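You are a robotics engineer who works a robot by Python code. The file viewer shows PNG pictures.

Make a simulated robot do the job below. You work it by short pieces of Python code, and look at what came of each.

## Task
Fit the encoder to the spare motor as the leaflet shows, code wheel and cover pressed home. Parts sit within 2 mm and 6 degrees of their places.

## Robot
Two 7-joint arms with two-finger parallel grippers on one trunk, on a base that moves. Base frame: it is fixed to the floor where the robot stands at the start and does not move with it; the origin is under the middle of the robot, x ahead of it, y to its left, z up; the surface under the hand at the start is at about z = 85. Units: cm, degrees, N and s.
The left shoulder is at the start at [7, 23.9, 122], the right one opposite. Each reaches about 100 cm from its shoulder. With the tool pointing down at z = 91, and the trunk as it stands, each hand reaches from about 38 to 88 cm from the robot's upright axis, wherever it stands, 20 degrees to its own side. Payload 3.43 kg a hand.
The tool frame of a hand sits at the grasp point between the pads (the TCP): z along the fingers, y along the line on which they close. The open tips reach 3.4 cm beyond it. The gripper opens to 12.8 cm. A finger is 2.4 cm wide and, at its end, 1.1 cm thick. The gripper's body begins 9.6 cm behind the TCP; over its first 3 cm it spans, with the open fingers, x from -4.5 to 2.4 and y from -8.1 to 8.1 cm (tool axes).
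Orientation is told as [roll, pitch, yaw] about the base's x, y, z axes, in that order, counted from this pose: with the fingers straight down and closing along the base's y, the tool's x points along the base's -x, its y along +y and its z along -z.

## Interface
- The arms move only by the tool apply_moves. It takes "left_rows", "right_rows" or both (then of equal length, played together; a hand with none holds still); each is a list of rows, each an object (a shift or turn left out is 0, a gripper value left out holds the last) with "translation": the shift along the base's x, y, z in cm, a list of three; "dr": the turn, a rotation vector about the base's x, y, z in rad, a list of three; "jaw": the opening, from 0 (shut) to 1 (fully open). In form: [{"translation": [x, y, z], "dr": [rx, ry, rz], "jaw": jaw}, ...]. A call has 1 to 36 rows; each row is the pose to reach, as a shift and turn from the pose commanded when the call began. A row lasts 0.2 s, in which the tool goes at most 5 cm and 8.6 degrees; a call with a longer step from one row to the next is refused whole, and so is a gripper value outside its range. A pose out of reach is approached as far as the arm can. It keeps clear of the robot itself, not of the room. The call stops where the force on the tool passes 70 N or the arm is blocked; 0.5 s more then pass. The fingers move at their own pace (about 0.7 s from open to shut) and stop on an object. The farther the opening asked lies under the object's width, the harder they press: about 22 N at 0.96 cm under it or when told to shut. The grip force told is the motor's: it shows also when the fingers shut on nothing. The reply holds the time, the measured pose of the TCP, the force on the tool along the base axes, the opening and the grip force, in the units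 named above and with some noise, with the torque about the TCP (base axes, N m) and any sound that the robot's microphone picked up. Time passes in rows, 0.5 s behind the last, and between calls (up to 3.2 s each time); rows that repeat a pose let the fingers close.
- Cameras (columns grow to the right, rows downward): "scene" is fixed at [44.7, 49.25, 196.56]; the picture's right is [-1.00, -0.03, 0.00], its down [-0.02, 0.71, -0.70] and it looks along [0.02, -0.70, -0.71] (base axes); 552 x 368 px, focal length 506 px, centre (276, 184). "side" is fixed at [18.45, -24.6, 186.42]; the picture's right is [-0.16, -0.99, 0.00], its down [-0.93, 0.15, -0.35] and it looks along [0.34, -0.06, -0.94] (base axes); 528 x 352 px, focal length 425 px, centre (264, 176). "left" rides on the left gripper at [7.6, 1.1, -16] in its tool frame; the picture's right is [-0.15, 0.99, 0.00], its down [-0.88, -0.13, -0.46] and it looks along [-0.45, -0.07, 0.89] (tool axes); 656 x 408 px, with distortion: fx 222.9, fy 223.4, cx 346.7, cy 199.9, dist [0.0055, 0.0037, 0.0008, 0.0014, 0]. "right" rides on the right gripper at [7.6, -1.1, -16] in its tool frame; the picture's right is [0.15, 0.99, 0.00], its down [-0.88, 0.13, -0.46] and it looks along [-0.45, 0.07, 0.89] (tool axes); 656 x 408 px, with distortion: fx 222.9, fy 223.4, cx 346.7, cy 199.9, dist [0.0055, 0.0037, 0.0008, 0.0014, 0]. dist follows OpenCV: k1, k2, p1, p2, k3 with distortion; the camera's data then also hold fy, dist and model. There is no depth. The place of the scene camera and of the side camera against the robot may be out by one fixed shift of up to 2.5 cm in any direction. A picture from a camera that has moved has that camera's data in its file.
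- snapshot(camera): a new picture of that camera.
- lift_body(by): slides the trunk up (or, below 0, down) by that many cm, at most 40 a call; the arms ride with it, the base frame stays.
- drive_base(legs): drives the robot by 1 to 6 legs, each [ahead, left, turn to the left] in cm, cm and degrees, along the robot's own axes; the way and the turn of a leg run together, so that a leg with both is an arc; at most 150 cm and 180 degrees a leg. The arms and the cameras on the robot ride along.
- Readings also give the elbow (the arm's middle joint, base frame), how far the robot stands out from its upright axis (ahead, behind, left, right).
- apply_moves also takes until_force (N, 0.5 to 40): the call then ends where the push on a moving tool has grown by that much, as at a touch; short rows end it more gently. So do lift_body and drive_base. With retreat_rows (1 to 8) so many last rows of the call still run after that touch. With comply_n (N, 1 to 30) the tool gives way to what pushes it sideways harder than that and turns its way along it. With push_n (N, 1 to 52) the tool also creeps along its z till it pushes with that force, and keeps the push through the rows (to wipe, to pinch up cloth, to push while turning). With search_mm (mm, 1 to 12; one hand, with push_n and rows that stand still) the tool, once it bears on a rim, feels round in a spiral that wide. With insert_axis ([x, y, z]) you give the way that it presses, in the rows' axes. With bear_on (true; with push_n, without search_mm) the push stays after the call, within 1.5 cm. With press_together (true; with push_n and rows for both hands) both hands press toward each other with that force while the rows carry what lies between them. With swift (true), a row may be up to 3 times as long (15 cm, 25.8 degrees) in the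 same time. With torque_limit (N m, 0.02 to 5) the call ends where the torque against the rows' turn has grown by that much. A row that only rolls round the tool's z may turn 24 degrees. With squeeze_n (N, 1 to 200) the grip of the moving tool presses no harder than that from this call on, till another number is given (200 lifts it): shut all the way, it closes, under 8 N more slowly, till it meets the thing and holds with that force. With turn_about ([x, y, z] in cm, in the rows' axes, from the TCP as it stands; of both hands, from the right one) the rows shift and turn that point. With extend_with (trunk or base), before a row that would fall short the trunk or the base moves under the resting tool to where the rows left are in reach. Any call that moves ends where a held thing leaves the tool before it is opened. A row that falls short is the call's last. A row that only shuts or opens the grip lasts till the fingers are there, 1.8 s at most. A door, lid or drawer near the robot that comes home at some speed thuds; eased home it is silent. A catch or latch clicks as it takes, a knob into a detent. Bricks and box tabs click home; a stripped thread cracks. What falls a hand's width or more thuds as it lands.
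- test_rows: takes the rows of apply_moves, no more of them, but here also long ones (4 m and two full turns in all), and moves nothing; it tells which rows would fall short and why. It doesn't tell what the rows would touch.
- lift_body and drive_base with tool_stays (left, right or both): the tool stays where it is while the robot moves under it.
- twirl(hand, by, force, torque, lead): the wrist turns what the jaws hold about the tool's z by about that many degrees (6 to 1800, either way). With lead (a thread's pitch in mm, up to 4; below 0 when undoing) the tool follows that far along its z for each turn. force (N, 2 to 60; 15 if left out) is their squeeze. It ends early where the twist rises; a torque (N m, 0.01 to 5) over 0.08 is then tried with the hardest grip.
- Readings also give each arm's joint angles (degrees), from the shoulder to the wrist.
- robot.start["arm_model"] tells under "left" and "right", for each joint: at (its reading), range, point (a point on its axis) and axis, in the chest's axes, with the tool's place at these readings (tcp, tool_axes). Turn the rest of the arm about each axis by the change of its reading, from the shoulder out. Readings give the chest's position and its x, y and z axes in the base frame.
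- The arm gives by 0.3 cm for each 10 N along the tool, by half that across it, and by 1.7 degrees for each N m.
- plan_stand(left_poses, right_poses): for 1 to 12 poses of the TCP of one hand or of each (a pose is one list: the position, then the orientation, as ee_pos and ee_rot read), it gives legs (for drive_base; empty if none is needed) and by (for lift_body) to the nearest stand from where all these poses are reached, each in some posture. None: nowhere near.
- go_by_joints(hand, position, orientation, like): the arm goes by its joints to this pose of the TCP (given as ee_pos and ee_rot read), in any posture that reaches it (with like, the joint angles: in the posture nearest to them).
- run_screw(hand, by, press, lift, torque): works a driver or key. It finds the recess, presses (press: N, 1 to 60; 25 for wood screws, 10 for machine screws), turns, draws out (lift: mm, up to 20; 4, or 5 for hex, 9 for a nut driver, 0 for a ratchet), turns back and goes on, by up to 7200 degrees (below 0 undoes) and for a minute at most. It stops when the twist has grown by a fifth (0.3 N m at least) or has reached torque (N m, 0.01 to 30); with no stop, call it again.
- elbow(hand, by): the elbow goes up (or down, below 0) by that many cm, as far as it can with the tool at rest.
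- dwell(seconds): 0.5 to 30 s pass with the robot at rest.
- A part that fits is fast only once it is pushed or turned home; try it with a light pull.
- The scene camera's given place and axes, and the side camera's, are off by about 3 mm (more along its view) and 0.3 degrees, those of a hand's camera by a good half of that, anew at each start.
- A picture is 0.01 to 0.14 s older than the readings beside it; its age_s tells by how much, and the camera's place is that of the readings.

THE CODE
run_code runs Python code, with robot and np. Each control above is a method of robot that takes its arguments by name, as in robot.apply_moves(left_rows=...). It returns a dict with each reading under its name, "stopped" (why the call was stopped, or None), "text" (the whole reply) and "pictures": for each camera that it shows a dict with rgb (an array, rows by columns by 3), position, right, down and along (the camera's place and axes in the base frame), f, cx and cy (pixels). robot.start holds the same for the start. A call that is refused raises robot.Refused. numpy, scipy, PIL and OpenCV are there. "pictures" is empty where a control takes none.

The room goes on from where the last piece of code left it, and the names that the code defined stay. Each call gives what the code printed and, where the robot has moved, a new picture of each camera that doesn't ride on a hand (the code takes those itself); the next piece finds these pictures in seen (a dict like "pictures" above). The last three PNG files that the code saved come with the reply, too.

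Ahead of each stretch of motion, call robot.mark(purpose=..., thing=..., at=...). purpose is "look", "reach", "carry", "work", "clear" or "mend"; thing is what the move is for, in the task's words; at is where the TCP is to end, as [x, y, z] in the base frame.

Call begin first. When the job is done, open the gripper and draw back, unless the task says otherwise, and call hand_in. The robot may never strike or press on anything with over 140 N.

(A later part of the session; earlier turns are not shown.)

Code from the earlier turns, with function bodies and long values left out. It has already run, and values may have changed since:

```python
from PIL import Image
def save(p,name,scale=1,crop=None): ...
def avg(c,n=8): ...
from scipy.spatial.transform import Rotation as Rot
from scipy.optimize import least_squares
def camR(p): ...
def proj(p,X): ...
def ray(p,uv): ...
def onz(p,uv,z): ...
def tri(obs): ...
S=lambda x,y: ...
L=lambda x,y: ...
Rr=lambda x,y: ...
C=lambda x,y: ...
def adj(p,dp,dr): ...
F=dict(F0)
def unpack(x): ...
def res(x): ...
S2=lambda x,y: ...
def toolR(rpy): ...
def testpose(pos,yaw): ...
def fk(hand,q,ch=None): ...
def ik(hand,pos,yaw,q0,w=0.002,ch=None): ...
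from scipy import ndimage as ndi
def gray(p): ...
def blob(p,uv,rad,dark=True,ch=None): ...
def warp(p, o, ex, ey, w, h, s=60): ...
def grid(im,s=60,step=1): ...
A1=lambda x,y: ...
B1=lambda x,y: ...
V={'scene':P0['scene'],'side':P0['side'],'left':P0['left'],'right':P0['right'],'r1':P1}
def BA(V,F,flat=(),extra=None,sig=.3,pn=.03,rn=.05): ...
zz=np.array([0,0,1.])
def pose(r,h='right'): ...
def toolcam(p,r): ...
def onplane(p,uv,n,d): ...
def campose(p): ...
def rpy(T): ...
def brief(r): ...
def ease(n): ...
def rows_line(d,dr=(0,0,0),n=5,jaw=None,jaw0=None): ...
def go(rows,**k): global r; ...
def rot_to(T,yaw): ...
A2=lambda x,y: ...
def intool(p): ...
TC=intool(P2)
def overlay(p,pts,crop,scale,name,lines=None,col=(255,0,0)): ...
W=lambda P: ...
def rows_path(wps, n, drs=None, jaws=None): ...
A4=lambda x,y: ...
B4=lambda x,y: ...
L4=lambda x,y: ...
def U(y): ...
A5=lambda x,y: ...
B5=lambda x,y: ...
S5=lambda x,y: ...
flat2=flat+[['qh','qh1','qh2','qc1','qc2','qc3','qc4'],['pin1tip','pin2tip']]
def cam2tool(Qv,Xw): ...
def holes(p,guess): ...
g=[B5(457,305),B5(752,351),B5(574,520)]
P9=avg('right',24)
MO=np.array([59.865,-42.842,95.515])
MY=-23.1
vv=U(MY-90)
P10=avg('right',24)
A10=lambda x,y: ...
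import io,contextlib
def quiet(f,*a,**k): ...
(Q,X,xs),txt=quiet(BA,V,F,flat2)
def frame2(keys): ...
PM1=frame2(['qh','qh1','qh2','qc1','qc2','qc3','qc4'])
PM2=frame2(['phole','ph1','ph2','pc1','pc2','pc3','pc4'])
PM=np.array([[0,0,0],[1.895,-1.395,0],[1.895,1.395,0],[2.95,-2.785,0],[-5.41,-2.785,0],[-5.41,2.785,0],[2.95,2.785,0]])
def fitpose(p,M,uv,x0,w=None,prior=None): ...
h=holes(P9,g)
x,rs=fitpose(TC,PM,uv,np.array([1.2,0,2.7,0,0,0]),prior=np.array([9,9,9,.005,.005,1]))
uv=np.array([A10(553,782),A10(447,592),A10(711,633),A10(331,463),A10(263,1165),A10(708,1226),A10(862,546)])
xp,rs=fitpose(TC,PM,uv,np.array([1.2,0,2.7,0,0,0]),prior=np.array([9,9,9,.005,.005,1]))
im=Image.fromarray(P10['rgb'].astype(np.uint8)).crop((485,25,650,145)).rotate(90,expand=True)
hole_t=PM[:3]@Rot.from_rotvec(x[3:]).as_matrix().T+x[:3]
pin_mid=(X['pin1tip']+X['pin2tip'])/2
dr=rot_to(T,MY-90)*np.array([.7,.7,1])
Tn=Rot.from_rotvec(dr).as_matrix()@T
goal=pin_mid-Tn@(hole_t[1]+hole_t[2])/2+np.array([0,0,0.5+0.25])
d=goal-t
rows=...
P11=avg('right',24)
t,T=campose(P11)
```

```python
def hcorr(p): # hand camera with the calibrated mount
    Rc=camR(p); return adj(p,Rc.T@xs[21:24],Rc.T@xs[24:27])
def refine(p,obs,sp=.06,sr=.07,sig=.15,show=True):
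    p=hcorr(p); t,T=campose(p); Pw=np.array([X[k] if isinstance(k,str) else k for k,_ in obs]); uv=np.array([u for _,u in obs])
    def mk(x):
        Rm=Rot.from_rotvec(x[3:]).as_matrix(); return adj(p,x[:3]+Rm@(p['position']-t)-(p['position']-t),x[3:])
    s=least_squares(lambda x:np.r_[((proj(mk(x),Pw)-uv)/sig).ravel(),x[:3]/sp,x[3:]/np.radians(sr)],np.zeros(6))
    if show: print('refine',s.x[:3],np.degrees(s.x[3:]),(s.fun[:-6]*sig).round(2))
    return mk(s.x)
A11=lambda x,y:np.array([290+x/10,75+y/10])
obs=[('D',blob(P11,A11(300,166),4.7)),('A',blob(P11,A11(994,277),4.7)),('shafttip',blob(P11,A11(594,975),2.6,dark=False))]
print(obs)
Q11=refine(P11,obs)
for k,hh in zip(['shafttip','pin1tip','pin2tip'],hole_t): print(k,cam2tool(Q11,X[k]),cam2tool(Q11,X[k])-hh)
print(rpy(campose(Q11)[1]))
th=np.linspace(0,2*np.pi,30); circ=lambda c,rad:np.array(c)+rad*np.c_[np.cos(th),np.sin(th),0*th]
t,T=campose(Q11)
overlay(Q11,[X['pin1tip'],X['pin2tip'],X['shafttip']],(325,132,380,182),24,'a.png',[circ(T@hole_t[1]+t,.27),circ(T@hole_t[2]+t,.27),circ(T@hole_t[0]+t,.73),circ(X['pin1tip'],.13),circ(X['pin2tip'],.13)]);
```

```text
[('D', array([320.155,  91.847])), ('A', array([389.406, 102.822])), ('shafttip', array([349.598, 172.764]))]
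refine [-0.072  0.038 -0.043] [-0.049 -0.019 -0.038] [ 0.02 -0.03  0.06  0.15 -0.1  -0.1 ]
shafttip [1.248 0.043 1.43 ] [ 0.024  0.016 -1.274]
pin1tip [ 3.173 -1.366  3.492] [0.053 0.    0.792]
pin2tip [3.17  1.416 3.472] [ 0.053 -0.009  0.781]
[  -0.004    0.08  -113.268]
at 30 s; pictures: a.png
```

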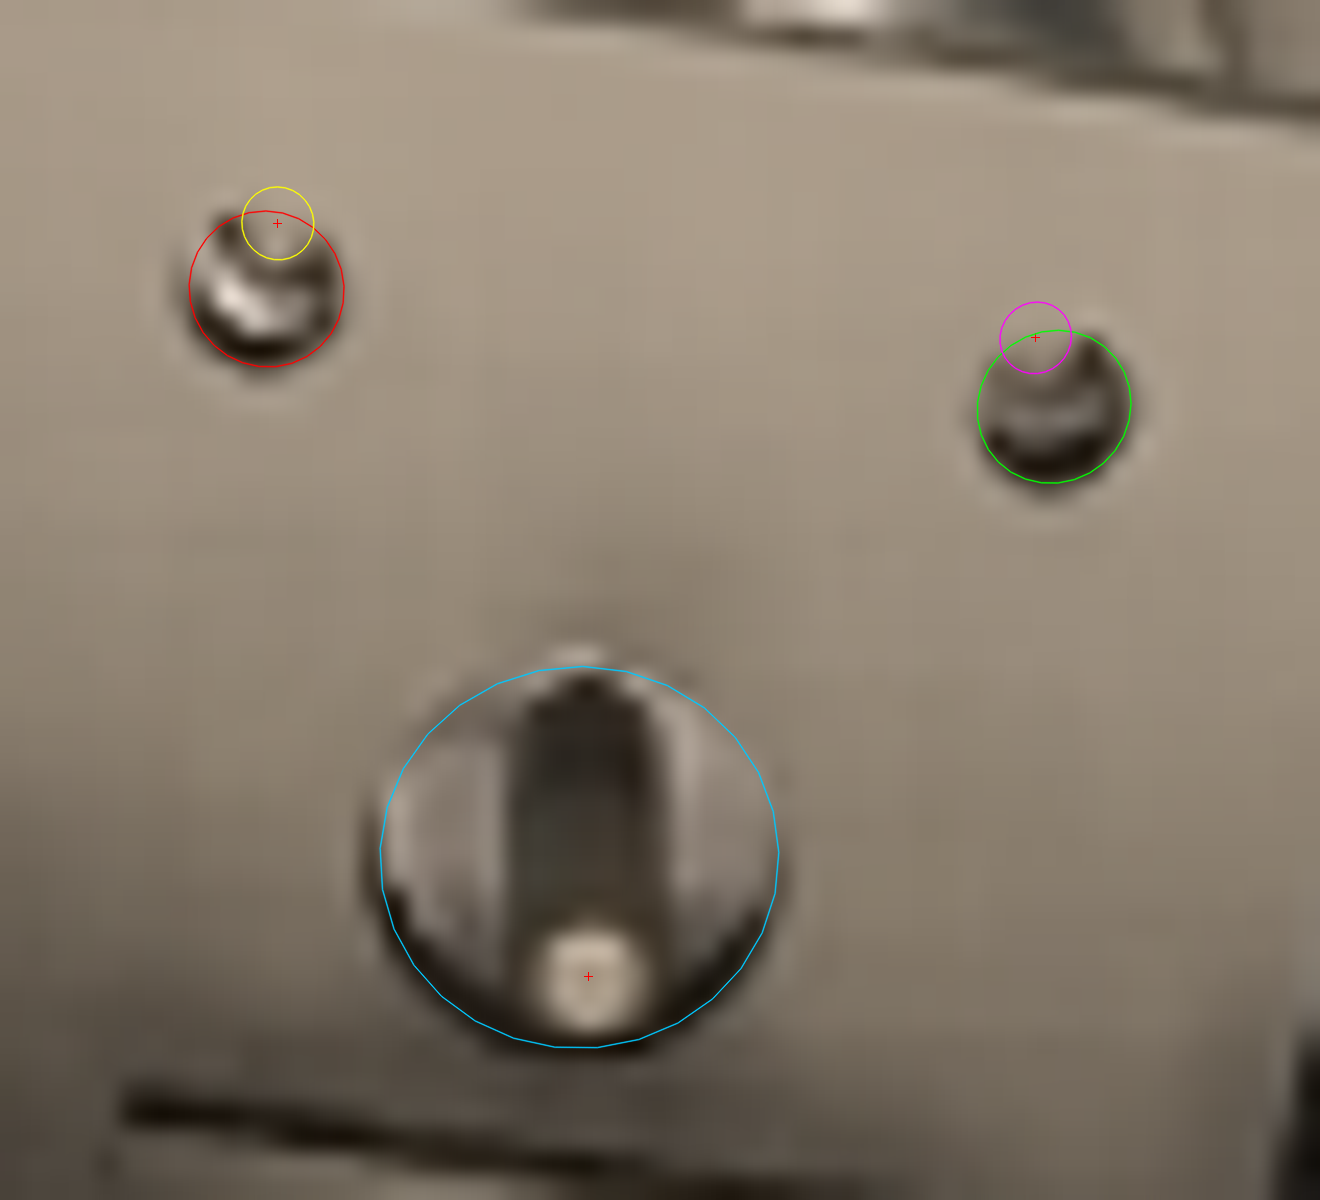

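```python
t,T=campose(Q11); dxy=T@np.array([0.04,0,0])
rows=[{'translation':[dxy[0],dxy[1],-z]} for z in [.15,.3,.45,.6,.72,.84,.96,1.08,1.18]]
go(rows,until_force=3)
P12=avg('right',24); t,T=campose(P12); print(t,rpy(T))
save(P12,'b.png',10,(290,75,410,230))
obs=[('D',blob(P12,A11(300,166)+[0,2],4.7)),('A',blob(P12,A11(994,277)+[1,2],4.7)),('shafttip',blob(P12,(350,176.5),2.6,dark=False))]
Q12=refine(P12,obs)
for k,hh in zip(['shafttip','pin1tip','pin2tip'],hole_t): print(k,cam2tool(Q12,X[k]),cam2tool(Q12,X[k])-hh)
```

```text
t=31.6 pos=[59.33, -43.86, 99.45] rot=[0.0, 0.1, -113.3] F=[0.3, -0.9, 0.0] Tq=[0.0, 0.01, -0.01] gap=5.56 grip=10.4 q=[101.0, 62.1, -104.4, 98.2, -85.7, 84.5, -31.6] stopped=stopped in row 4 (right hand): the force on the tool changed by as much as was asked; the commanded pose now lies on the row's line, as far along as the tool got
   right joints allow a turn about the tool's z of: [200.0, -140.0]
   stopped in row 4 (right hand): the force on the tool changed by as much as was asked; the commanded pose now lies on the row's line, as far along as the tool got
[ 59.603 -43.836  99.361] [  -0.057    0.139 -113.267]
refine [-0.129  0.031 -0.002] [-0.018  0.004 -0.005] [-0.05  0.    0.06  0.06 -0.07 -0.04]
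shafttip [1.17  0.023 1.213] [-0.054 -0.004 -1.492]
pin1tip [ 3.094 -1.387  3.275] [-0.027 -0.022  0.576]
pin2tip [3.094 1.394 3.254] [-0.023 -0.03   0.563]
at 32 s; pictures: scene, side, b.png
```

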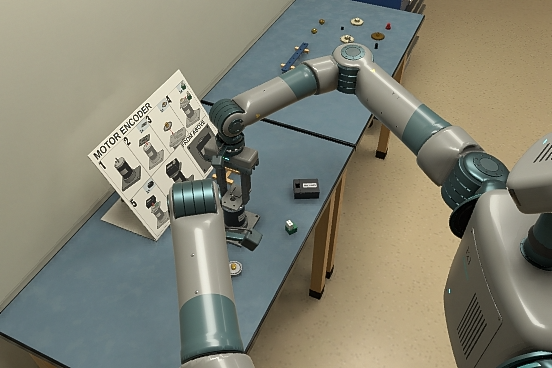

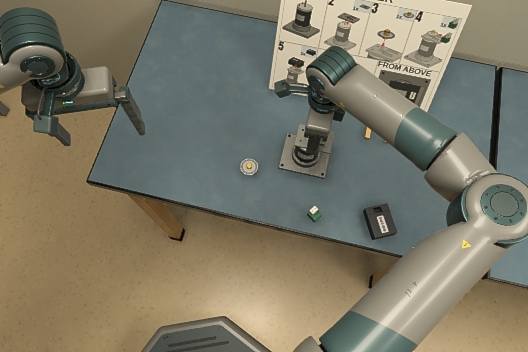

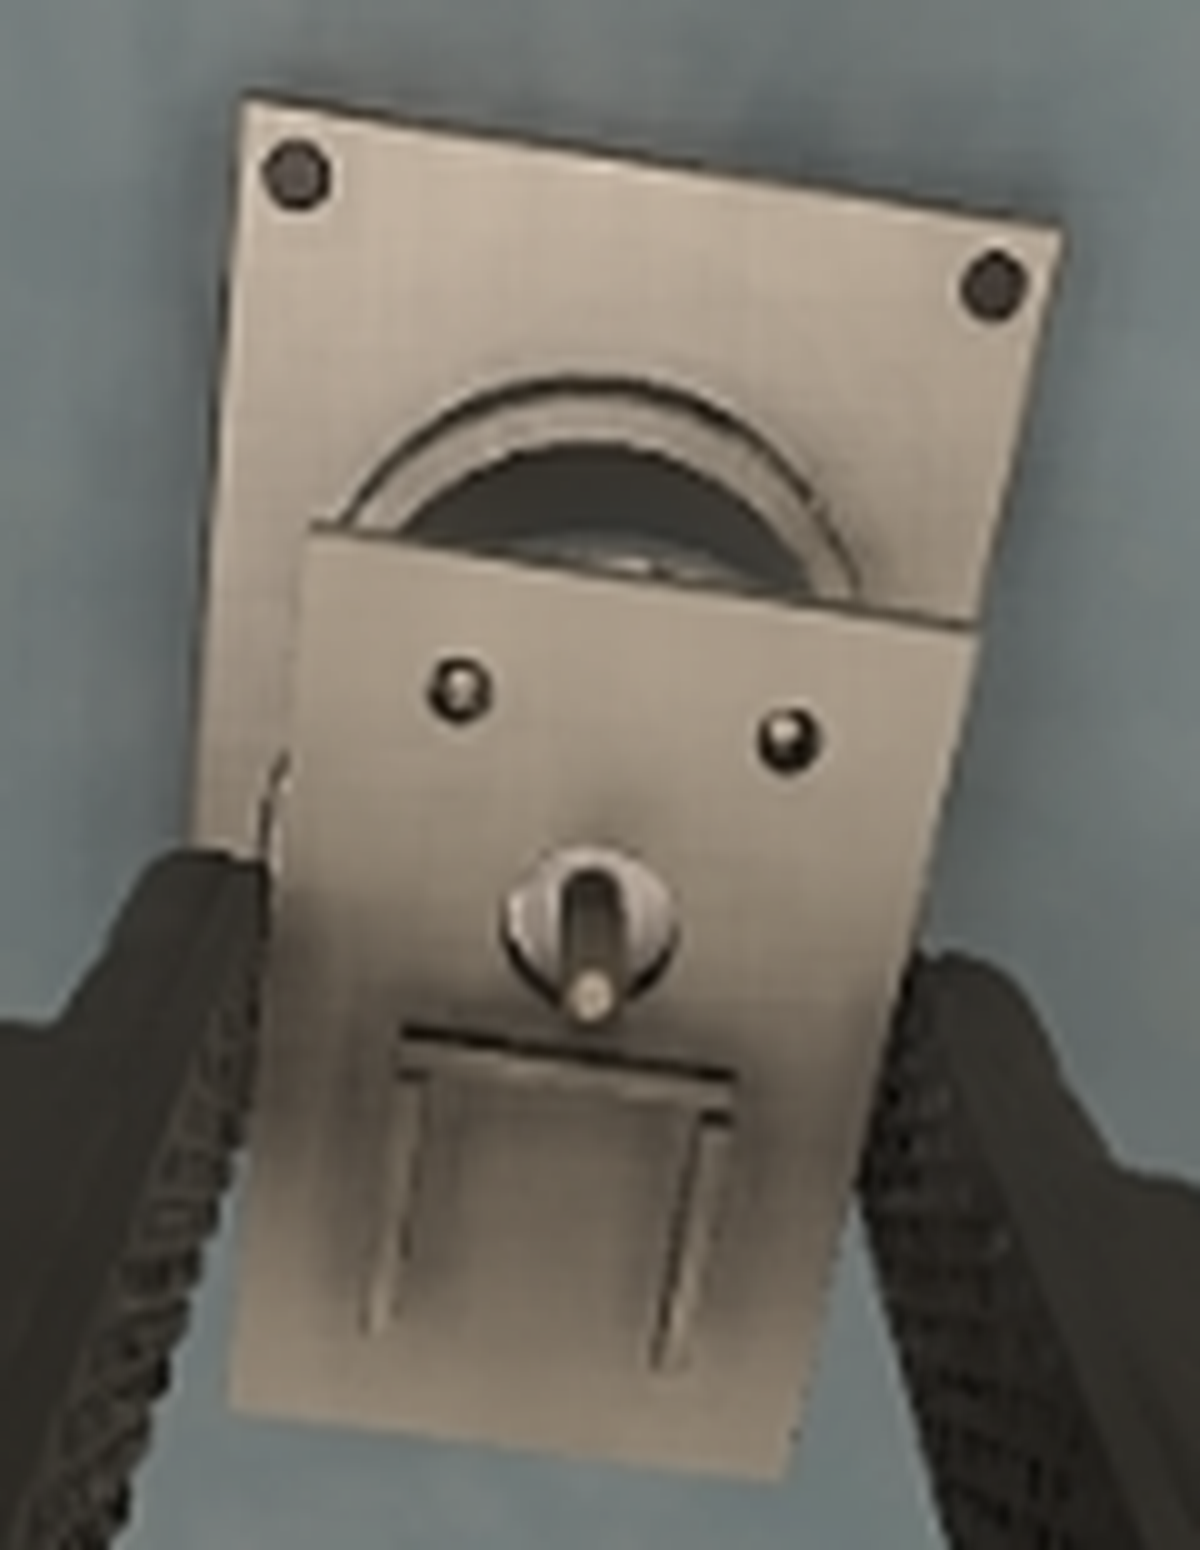

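```python
rows=[{'translation':[0,0,-z]} for z in [.12,.24,.36,.48,.6,.7,.8,.9]]
go(rows,until_force=4.5)
P13=avg('right',24); t,T=campose(P13); print(t,rpy(T))
save(P13,'b.png',10,(290,75,410,230))
obs=[('D',blob(P13,A11(300,166)+[0,2],4.7)),('A',blob(P13,A11(994,277)+[1,2],4.7)),('shafttip',blob(P13,(349,176.5),2.6,dark=False))]
Q13=refine(P13,obs)
for k,hh in zip(['shafttip','pin1tip','pin2tip'],hole_t): print(k,cam2tool(Q13,X[k]),cam2tool(Q13,X[k])-hh)
PL=avg('left',12); save(PL,'c.png',14,(60,140,160,210))
```

```text
t=33.4 pos=[59.32, -43.7, 98.97] rot=[-0.1, 0.0, -113.4] F=[-1.0, -1.6, 1.4] Tq=[-0.01, 0.03, 0.02] gap=5.56 grip=10.3 q=[100.5, 62.1, -104.4, 98.0, -86.0, 84.2, -31.5] stopped=stopped in row 6 (right hand): the force on the tool changed by as much as was asked; the commanded pose now lies on the row's line, as far along as the tool got
   right joints allow a turn about the tool's z of: [200.0, -140.0]
   stopped in row 6 (right hand): the force on the tool changed by as much as was asked; the commanded pose now lies on the row's line, as far along as the tool got
[ 59.408 -43.895  99.034] [  -0.169    0.02  -113.218]
refine [ 0.074  0.086 -0.063] [-0.022 -0.023 -0.037] [ 0.07 -0.06 -0.    0.1  -0.02 -0.08]
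shafttip [1.173 0.016 0.823] [-0.05  -0.011 -1.881]
pin1tip [ 3.101 -1.39   2.884] [-0.019 -0.025  0.184]
pin2tip [3.101 1.391 2.859] [-0.016 -0.033  0.168]
at 33 s; pictures: scene, side, b.png, c.png
```

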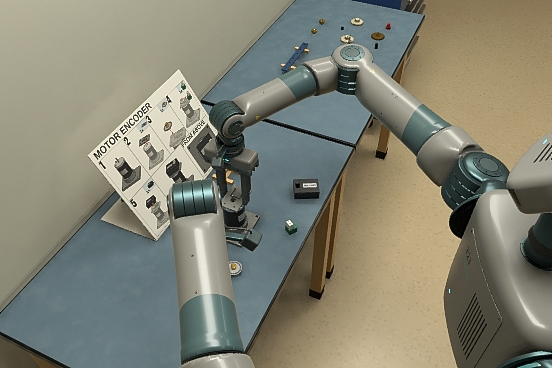

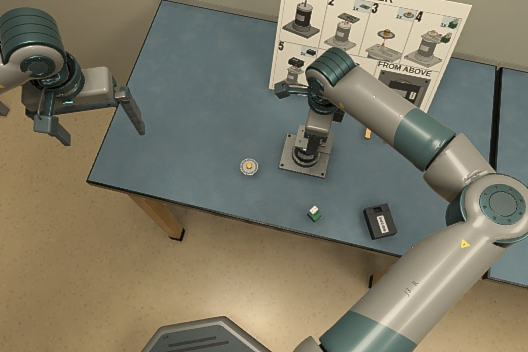

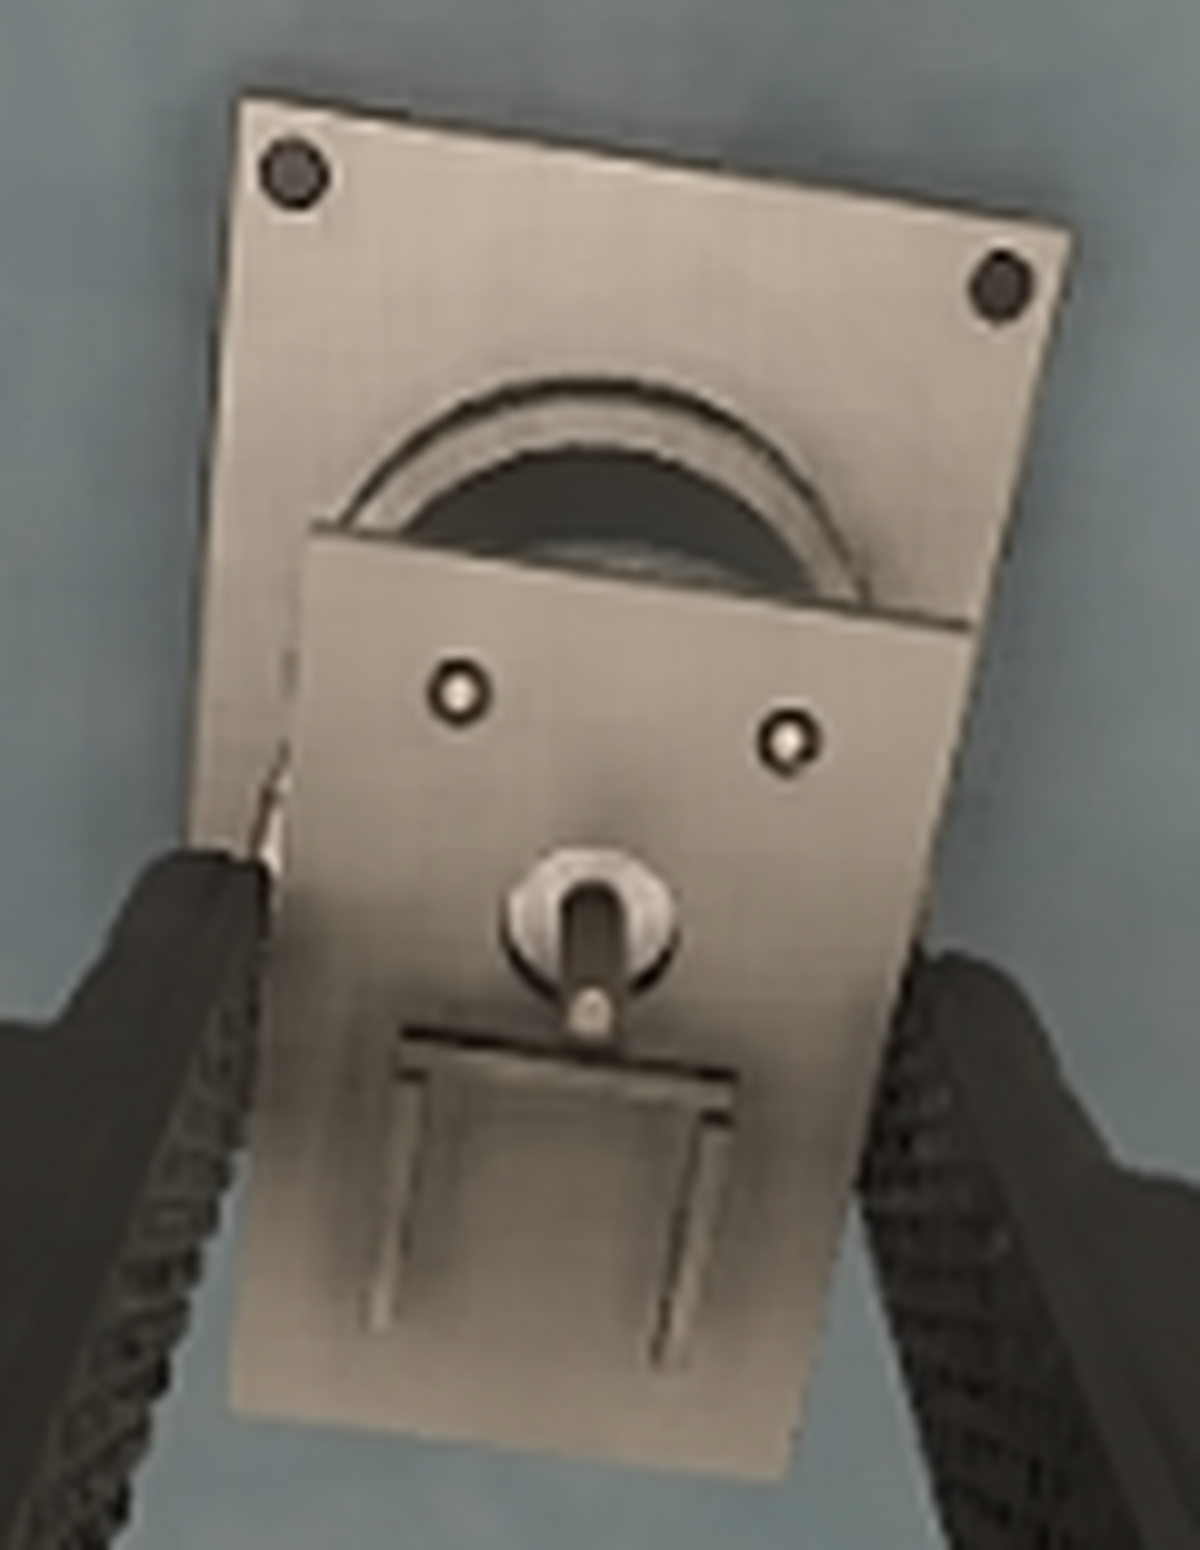

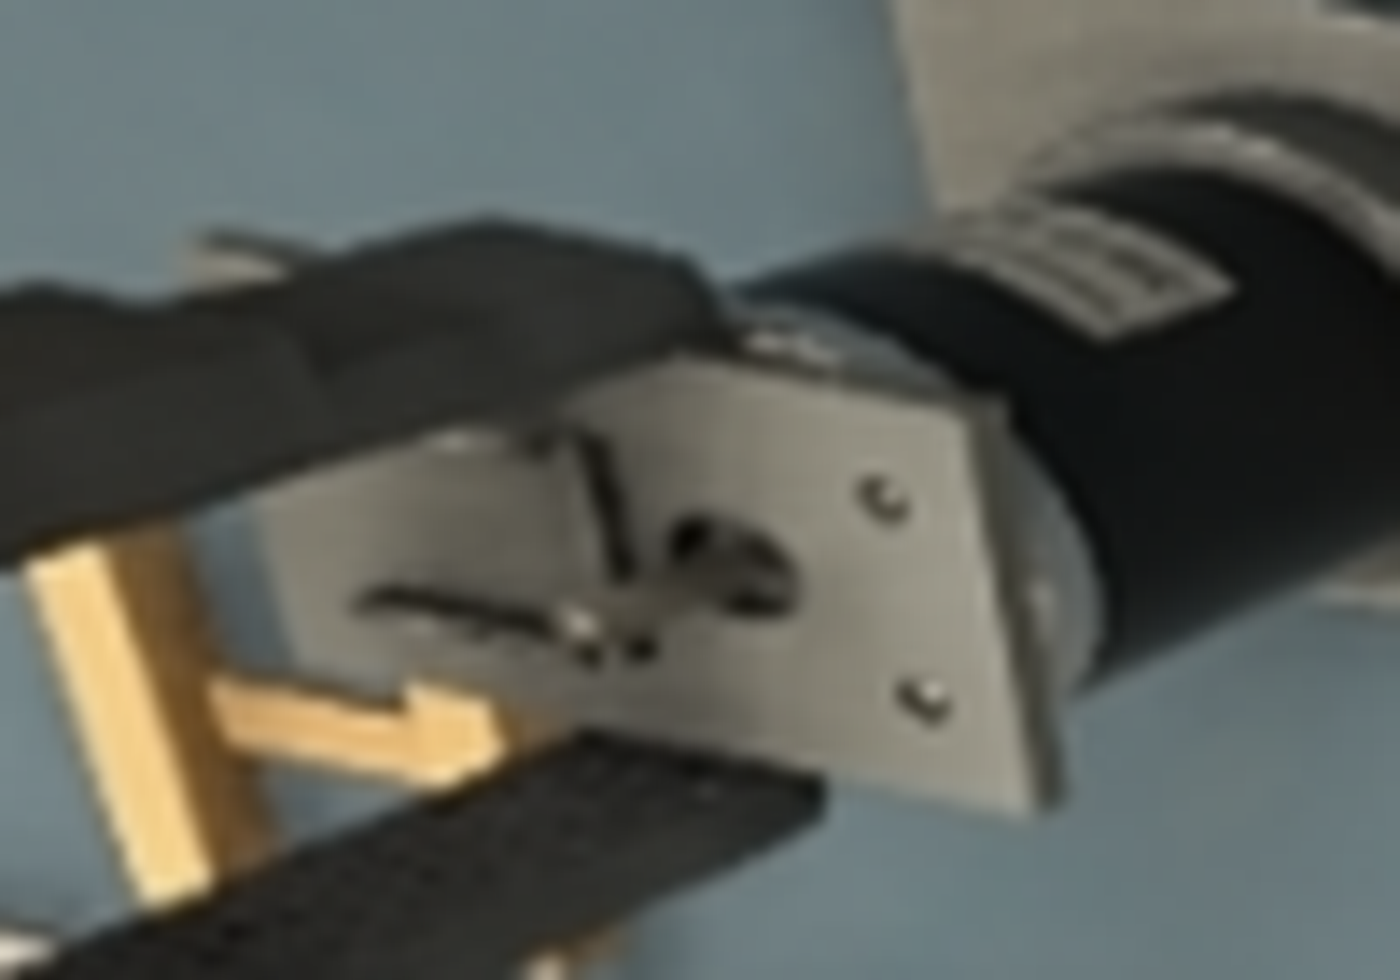

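```python
hub=X['hub']; print(hub)
def ringpts(p,c,rmin,rmax,n=72,sign=-1,ch=None):
    g_=gray(p) if ch is None else ch; out=[]
    for a in np.linspace(0,2*np.pi,n,endpoint=False):
        rr=np.linspace(rmin,rmax,120); P=np.array(c)+rr[:,None]*np.array([np.cos(a),np.sin(a),0]); uv=proj(p,P)
        v=ndi.map_coordinates(g_,[uv[:,1]-.5,uv[:,0]-.5],order=3); dv=np.gradient(v)*sign; i=np.argmax(dv); out.append(uv[i])
    return np.array(out)
ims=[overlay(Q['r4'],[hub],(505,35,565,95),12,None,[circ(hub,.55),circ(hub-[0,0,1.1],1.8),circ(hub-[0,0,1.1],.55)]),
     overlay(Q['left'],[hub],(201,128,241,168),18,None,[circ(hub,.55),circ(hub-[0,0,1.1],1.8),circ(hub-[0,0,1.1],.55)])]
Image.fromarray(np.hstack(ims)).save('a.png')
```

```text
[ 58.987 -28.087  87.128]
at 33 s; pictures: a.png
```

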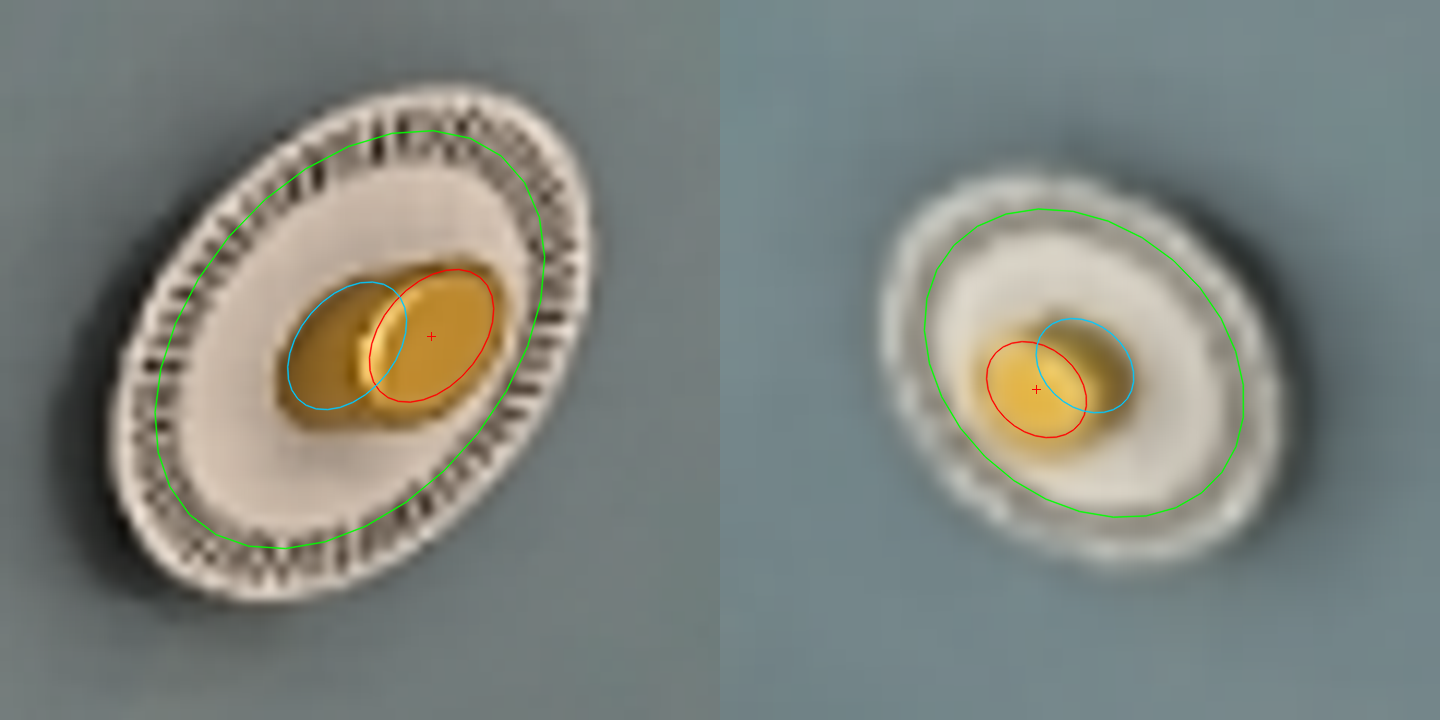

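```python
t,T=campose(Q13)
robot.mark(purpose='clear',thing='encoder base plate',at=list(t+[0,0,3.8]))
go([{'jaw':5.9/12.8},{'jaw':6.5/12.8},{'translation':[0,0,.5],'jaw':6.6/12.8},{'translation':[0,0,1.8]},{'translation':[0,0,3.2]},{'translation':[0,0,3.9]}])
P14=avg('right',16); save(P14,'b.png',10,(290,55,410,210))
t,T=campose(hcorr(P14)); print(t,rpy(T))
```

```text
t=35.3 pos=[59.34, -43.82, 103.08] rot=[-0.3, 0.1, -113.2] F=[-0.2, 0.3, 0.2] Tq=[0.0, -0.01, 0.02] gap=6.68 grip=0.0 q=[103.4, 62.1, -102.4, 97.7, -83.8, 88.5, -31.8] stopped=None
   right joints allow a turn about the tool's z of: [200.0, -140.0]
[ 59.364 -43.938 102.731] [  -0.328    0.131 -113.302]
at 35 s; pictures: scene, side, b.png
```

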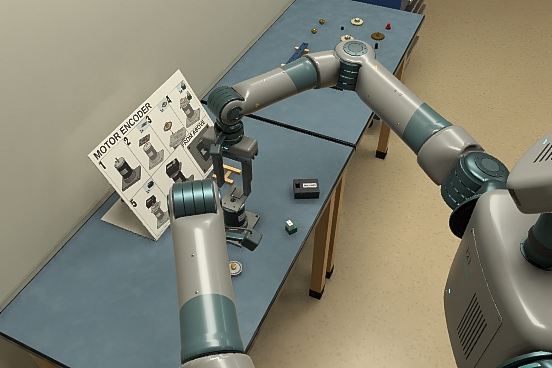

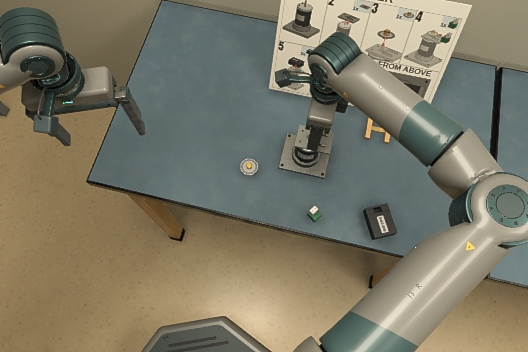

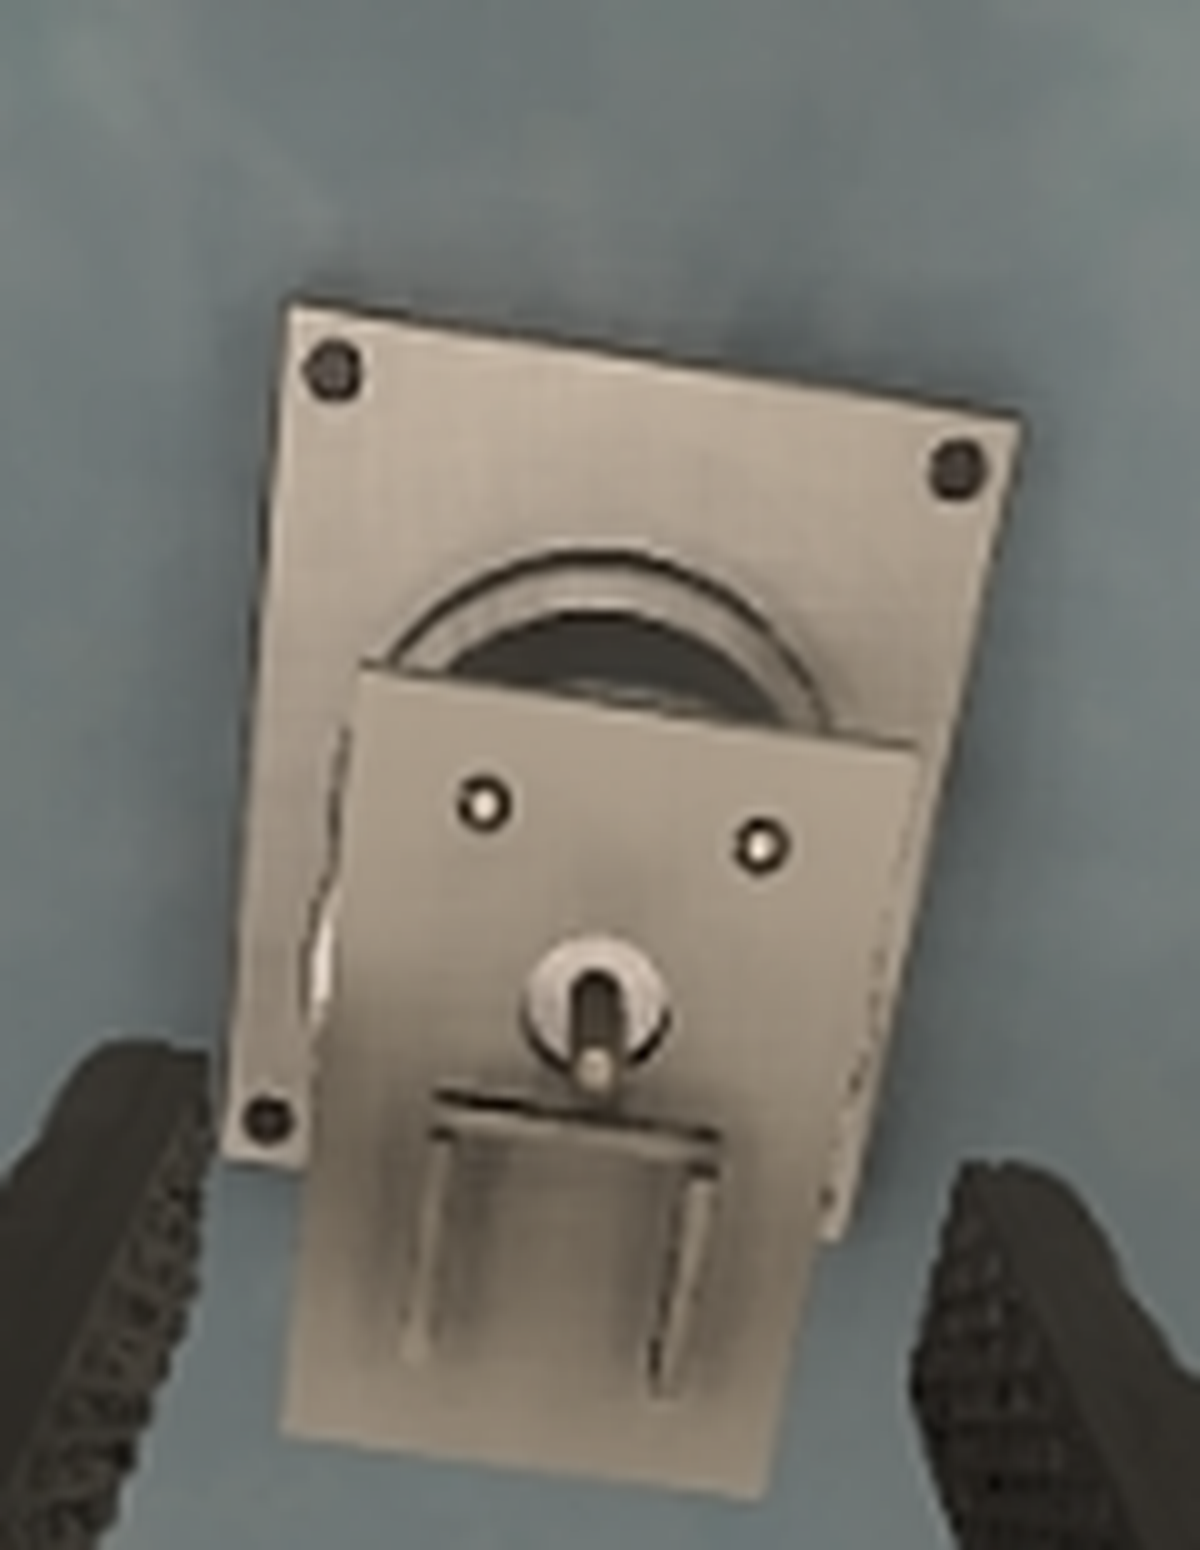

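```python
goal=np.array([hub[0],hub[1],90.9]); d=goal-t; dr=rot_to(T,-68)
rows=rows_path([[d[0]*.5,d[1]*.45,0],[d[0]*.9,d[1]*.88,d[2]*.3],[d[0],d[1],d[2]*.75],d],13,drs=[dr*.35,dr*.75,dr,dr],jaws=np.array([6.6,5,3.5,2.7,2.7])/12.8); rows.append(dict(rows[-1]))
print(robot.test_rows(right_rows=rows)['text'])
robot.mark(purpose='reach',thing='code wheel',at=[hub[0],hub[1],89.3])
go(rows)
P15=avg('right',24); t,T=campose(hcorr(P15)); print(t,rpy(T),goal)
save(P15,'a.png',2); save(P15,'b.png',12,(300,125,400,215))
```

```text
max step 2.48 5.77
every row is in reach
t=38.4 pos=[58.87, -28.03, 91.0] rot=[0.3, -0.2, -67.9] F=[-0.3, 0.3, -0.4] Tq=[0.02, 0.03, -0.02] gap=2.71 grip=0.1 q=[90.5, 48.0, -103.8, 105.3, -93.9, 76.8, -54.2] stopped=None
   right joints allow a turn about the tool's z of: [220.0, -110.0]
[ 59.083 -27.831  90.936] [  0.344  -0.256 -68.067] [ 58.987 -28.087  90.9  ]
at 38 s; pictures: scene, side, a.png, b.png
```

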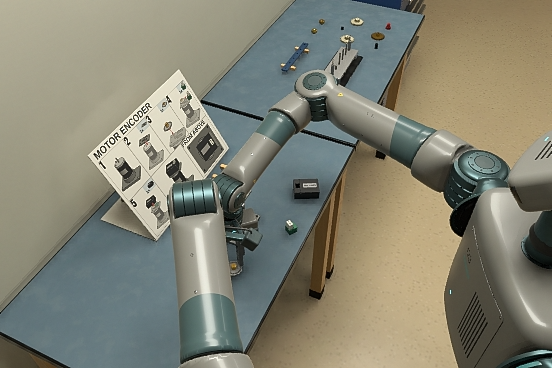

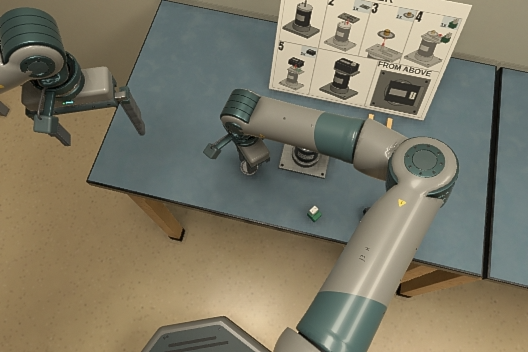

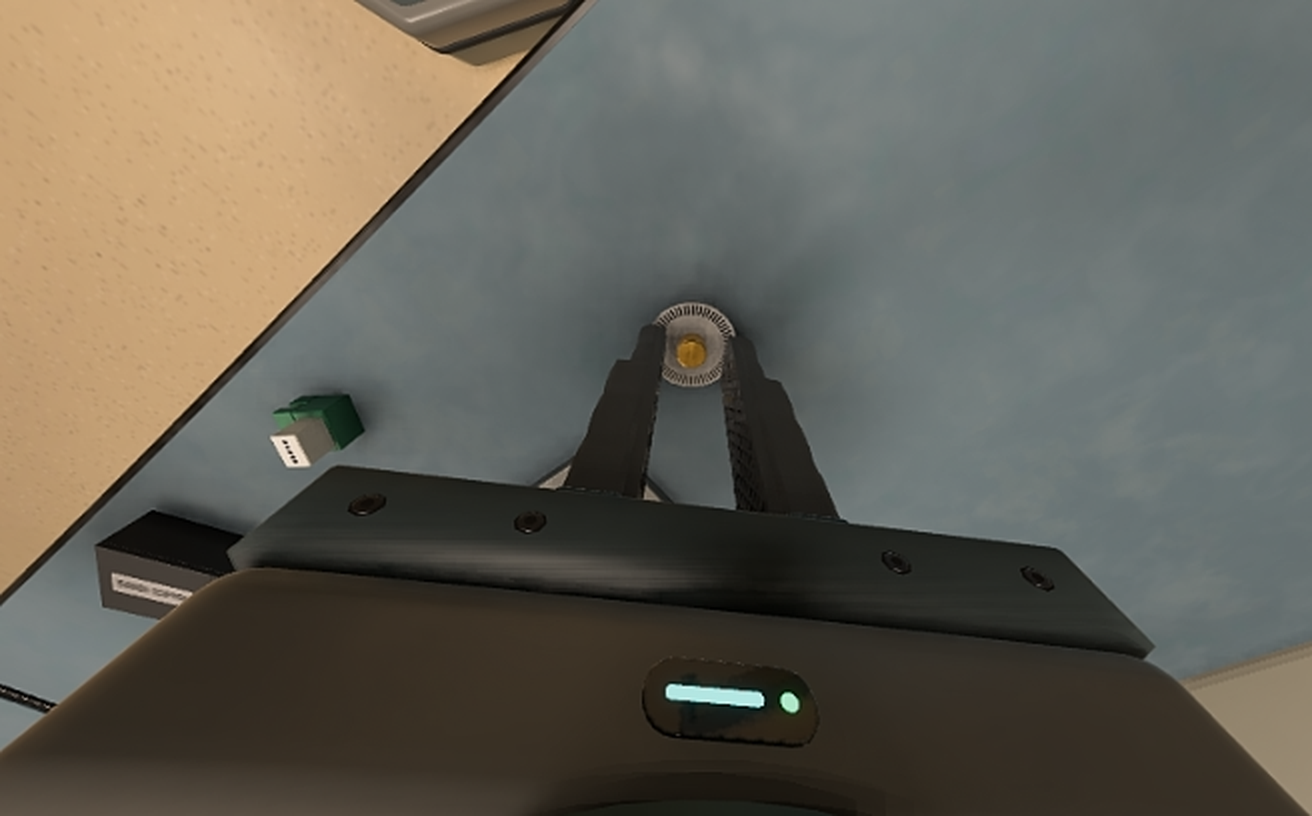

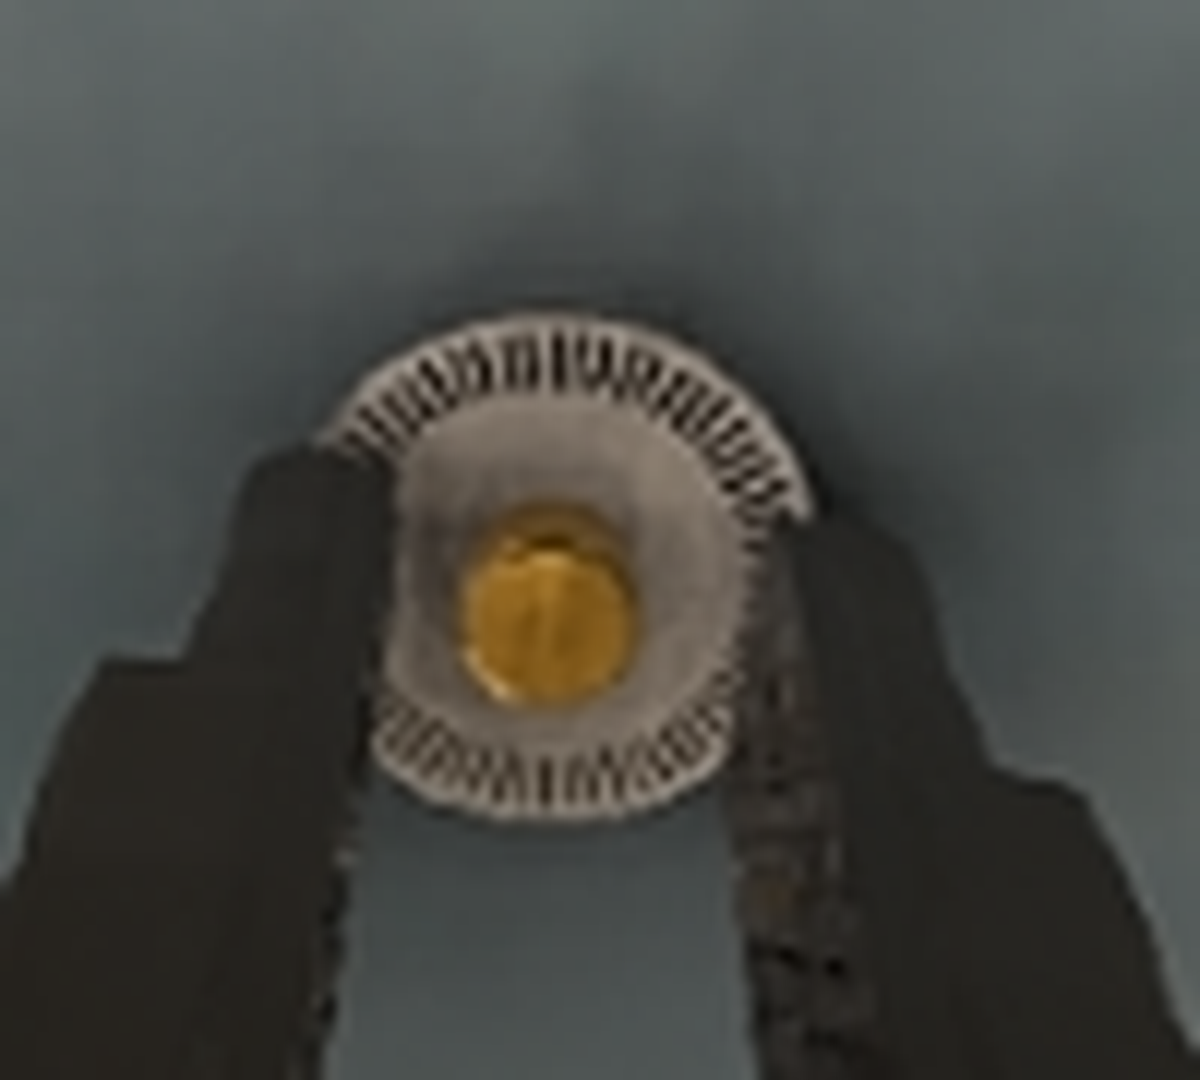

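```python
def rimpts(p,c,rad,angs,w=.22,ch=None,sign=-1,ex=(1,0,0),ey=(0,1,0)):
    g_=gray(p) if ch is None else ch; out=[]
    for a in np.radians(angs):
        rr=np.linspace(rad-w,rad+w,90); P=np.array(c)+rr[:,None]*(np.cos(a)*np.array(ex)+np.sin(a)*np.array(ey)); uv=proj(p,P)
        v=ndi.map_coordinates(g_,[uv[:,1]-.5,uv[:,0]-.5],order=3); dv=np.gradient(v)*sign; out.append(uv[np.argmax(dv)])
    return np.array(out)
def circ_res(p,uvs,c,rad):
    P=np.array([onz(p,u,c[2]) for u in uvs]); return np.hypot(P[:,0]-c[0],P[:,1]-c[1])-rad
c0=hub-[0,0,1.08]
rp={v:rimpts(Q[v],c0,2.25,np.arange(0,360,10),w=.12 if v=='r4' else .2) for v in ['r4','left','side','right']}
s=least_squares(lambda x:np.concatenate([circ_res(Q[v],rp[v],x[:3],x[3])*(2 if v=='r4' else 1) for v in rp]),np.r_[c0,2.22],loss='soft_l1',f_scale=.03); print(s.x,np.std(s.fun))
DISC=s.x.copy()
Q15=hcorr(P15); t,T=campose(Q15); ct=cam2tool(Q15,DISC[:3]); print('disc in tool (world est)',ct,'hub',cam2tool(Q15,hub))
def tcam(p):
    q=intool(p); return q
def fitdisc(p,c,angs,rad=None,z=None):
    q=tcam(p); c=np.array(c,float); rd=DISC[3] if rad is None else rad
    for it in range(3):
        u=rimpts(q,c,rd,angs,w=.3 if it==0 else .1)
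        if z is None:
            s=least_squares(lambda x:circ_res(q,u,x,rd),c,loss='soft_l1',f_scale=.02); c=s.x
        else:
            s=least_squares(lambda x:circ_res(q,u,[x[0],x[1],z],x[2]),np.r_[c[:2],rd],loss='soft_l1',f_scale=.02); c=np.r_[s.x[:2],z]; rd=s.x[2]
    return c,rd,np.std(s.fun)
angs=np.r_[np.arange(-45,55,4),np.arange(150,205,4)]
c1=onz(tcam(P15),(300+560/12,125+573/12),ct[2]); print(c1)
print(fitdisc(P15,c1,angs),fitdisc(P15,c1,angs,z=ct[2]))
print('hubtop',onz(tcam(P15),(300+549/12,125+627/12),ct[2]-1.08))
c,rd,_=fitdisc(P15,c1,angs,z=ct[2])
overlay(tcam(P15),[c],(315,145,380,200),18,'a.png',[circ(c,rd),circ(c,.67),circ(c-[0,0,1.08],.67)]);
save(P15,'b.png',20,(125,190,190,240)); save(P10,'c.png',24,(220,122,265,162))
```

```text
[ 59.07  -28.107  86.111   2.234] 0.0616734347091711
disc in tool (world est) [-0.23  -0.145  4.825] hub [-0.185 -0.207  3.807]
[-0.031 -0.006  4.825]
(array([-0.202, -0.061,  5.091]), np.float64(2.2342650111714533), np.float64(0.015970613054751184)) (array([-0.104, -0.074,  4.825]), np.float64(2.2060195290264293), np.float64(0.015906348613353924))
hubtop [-0.095 -0.084  3.745]
at 38 s; pictures: a.png, b.png, c.png
```

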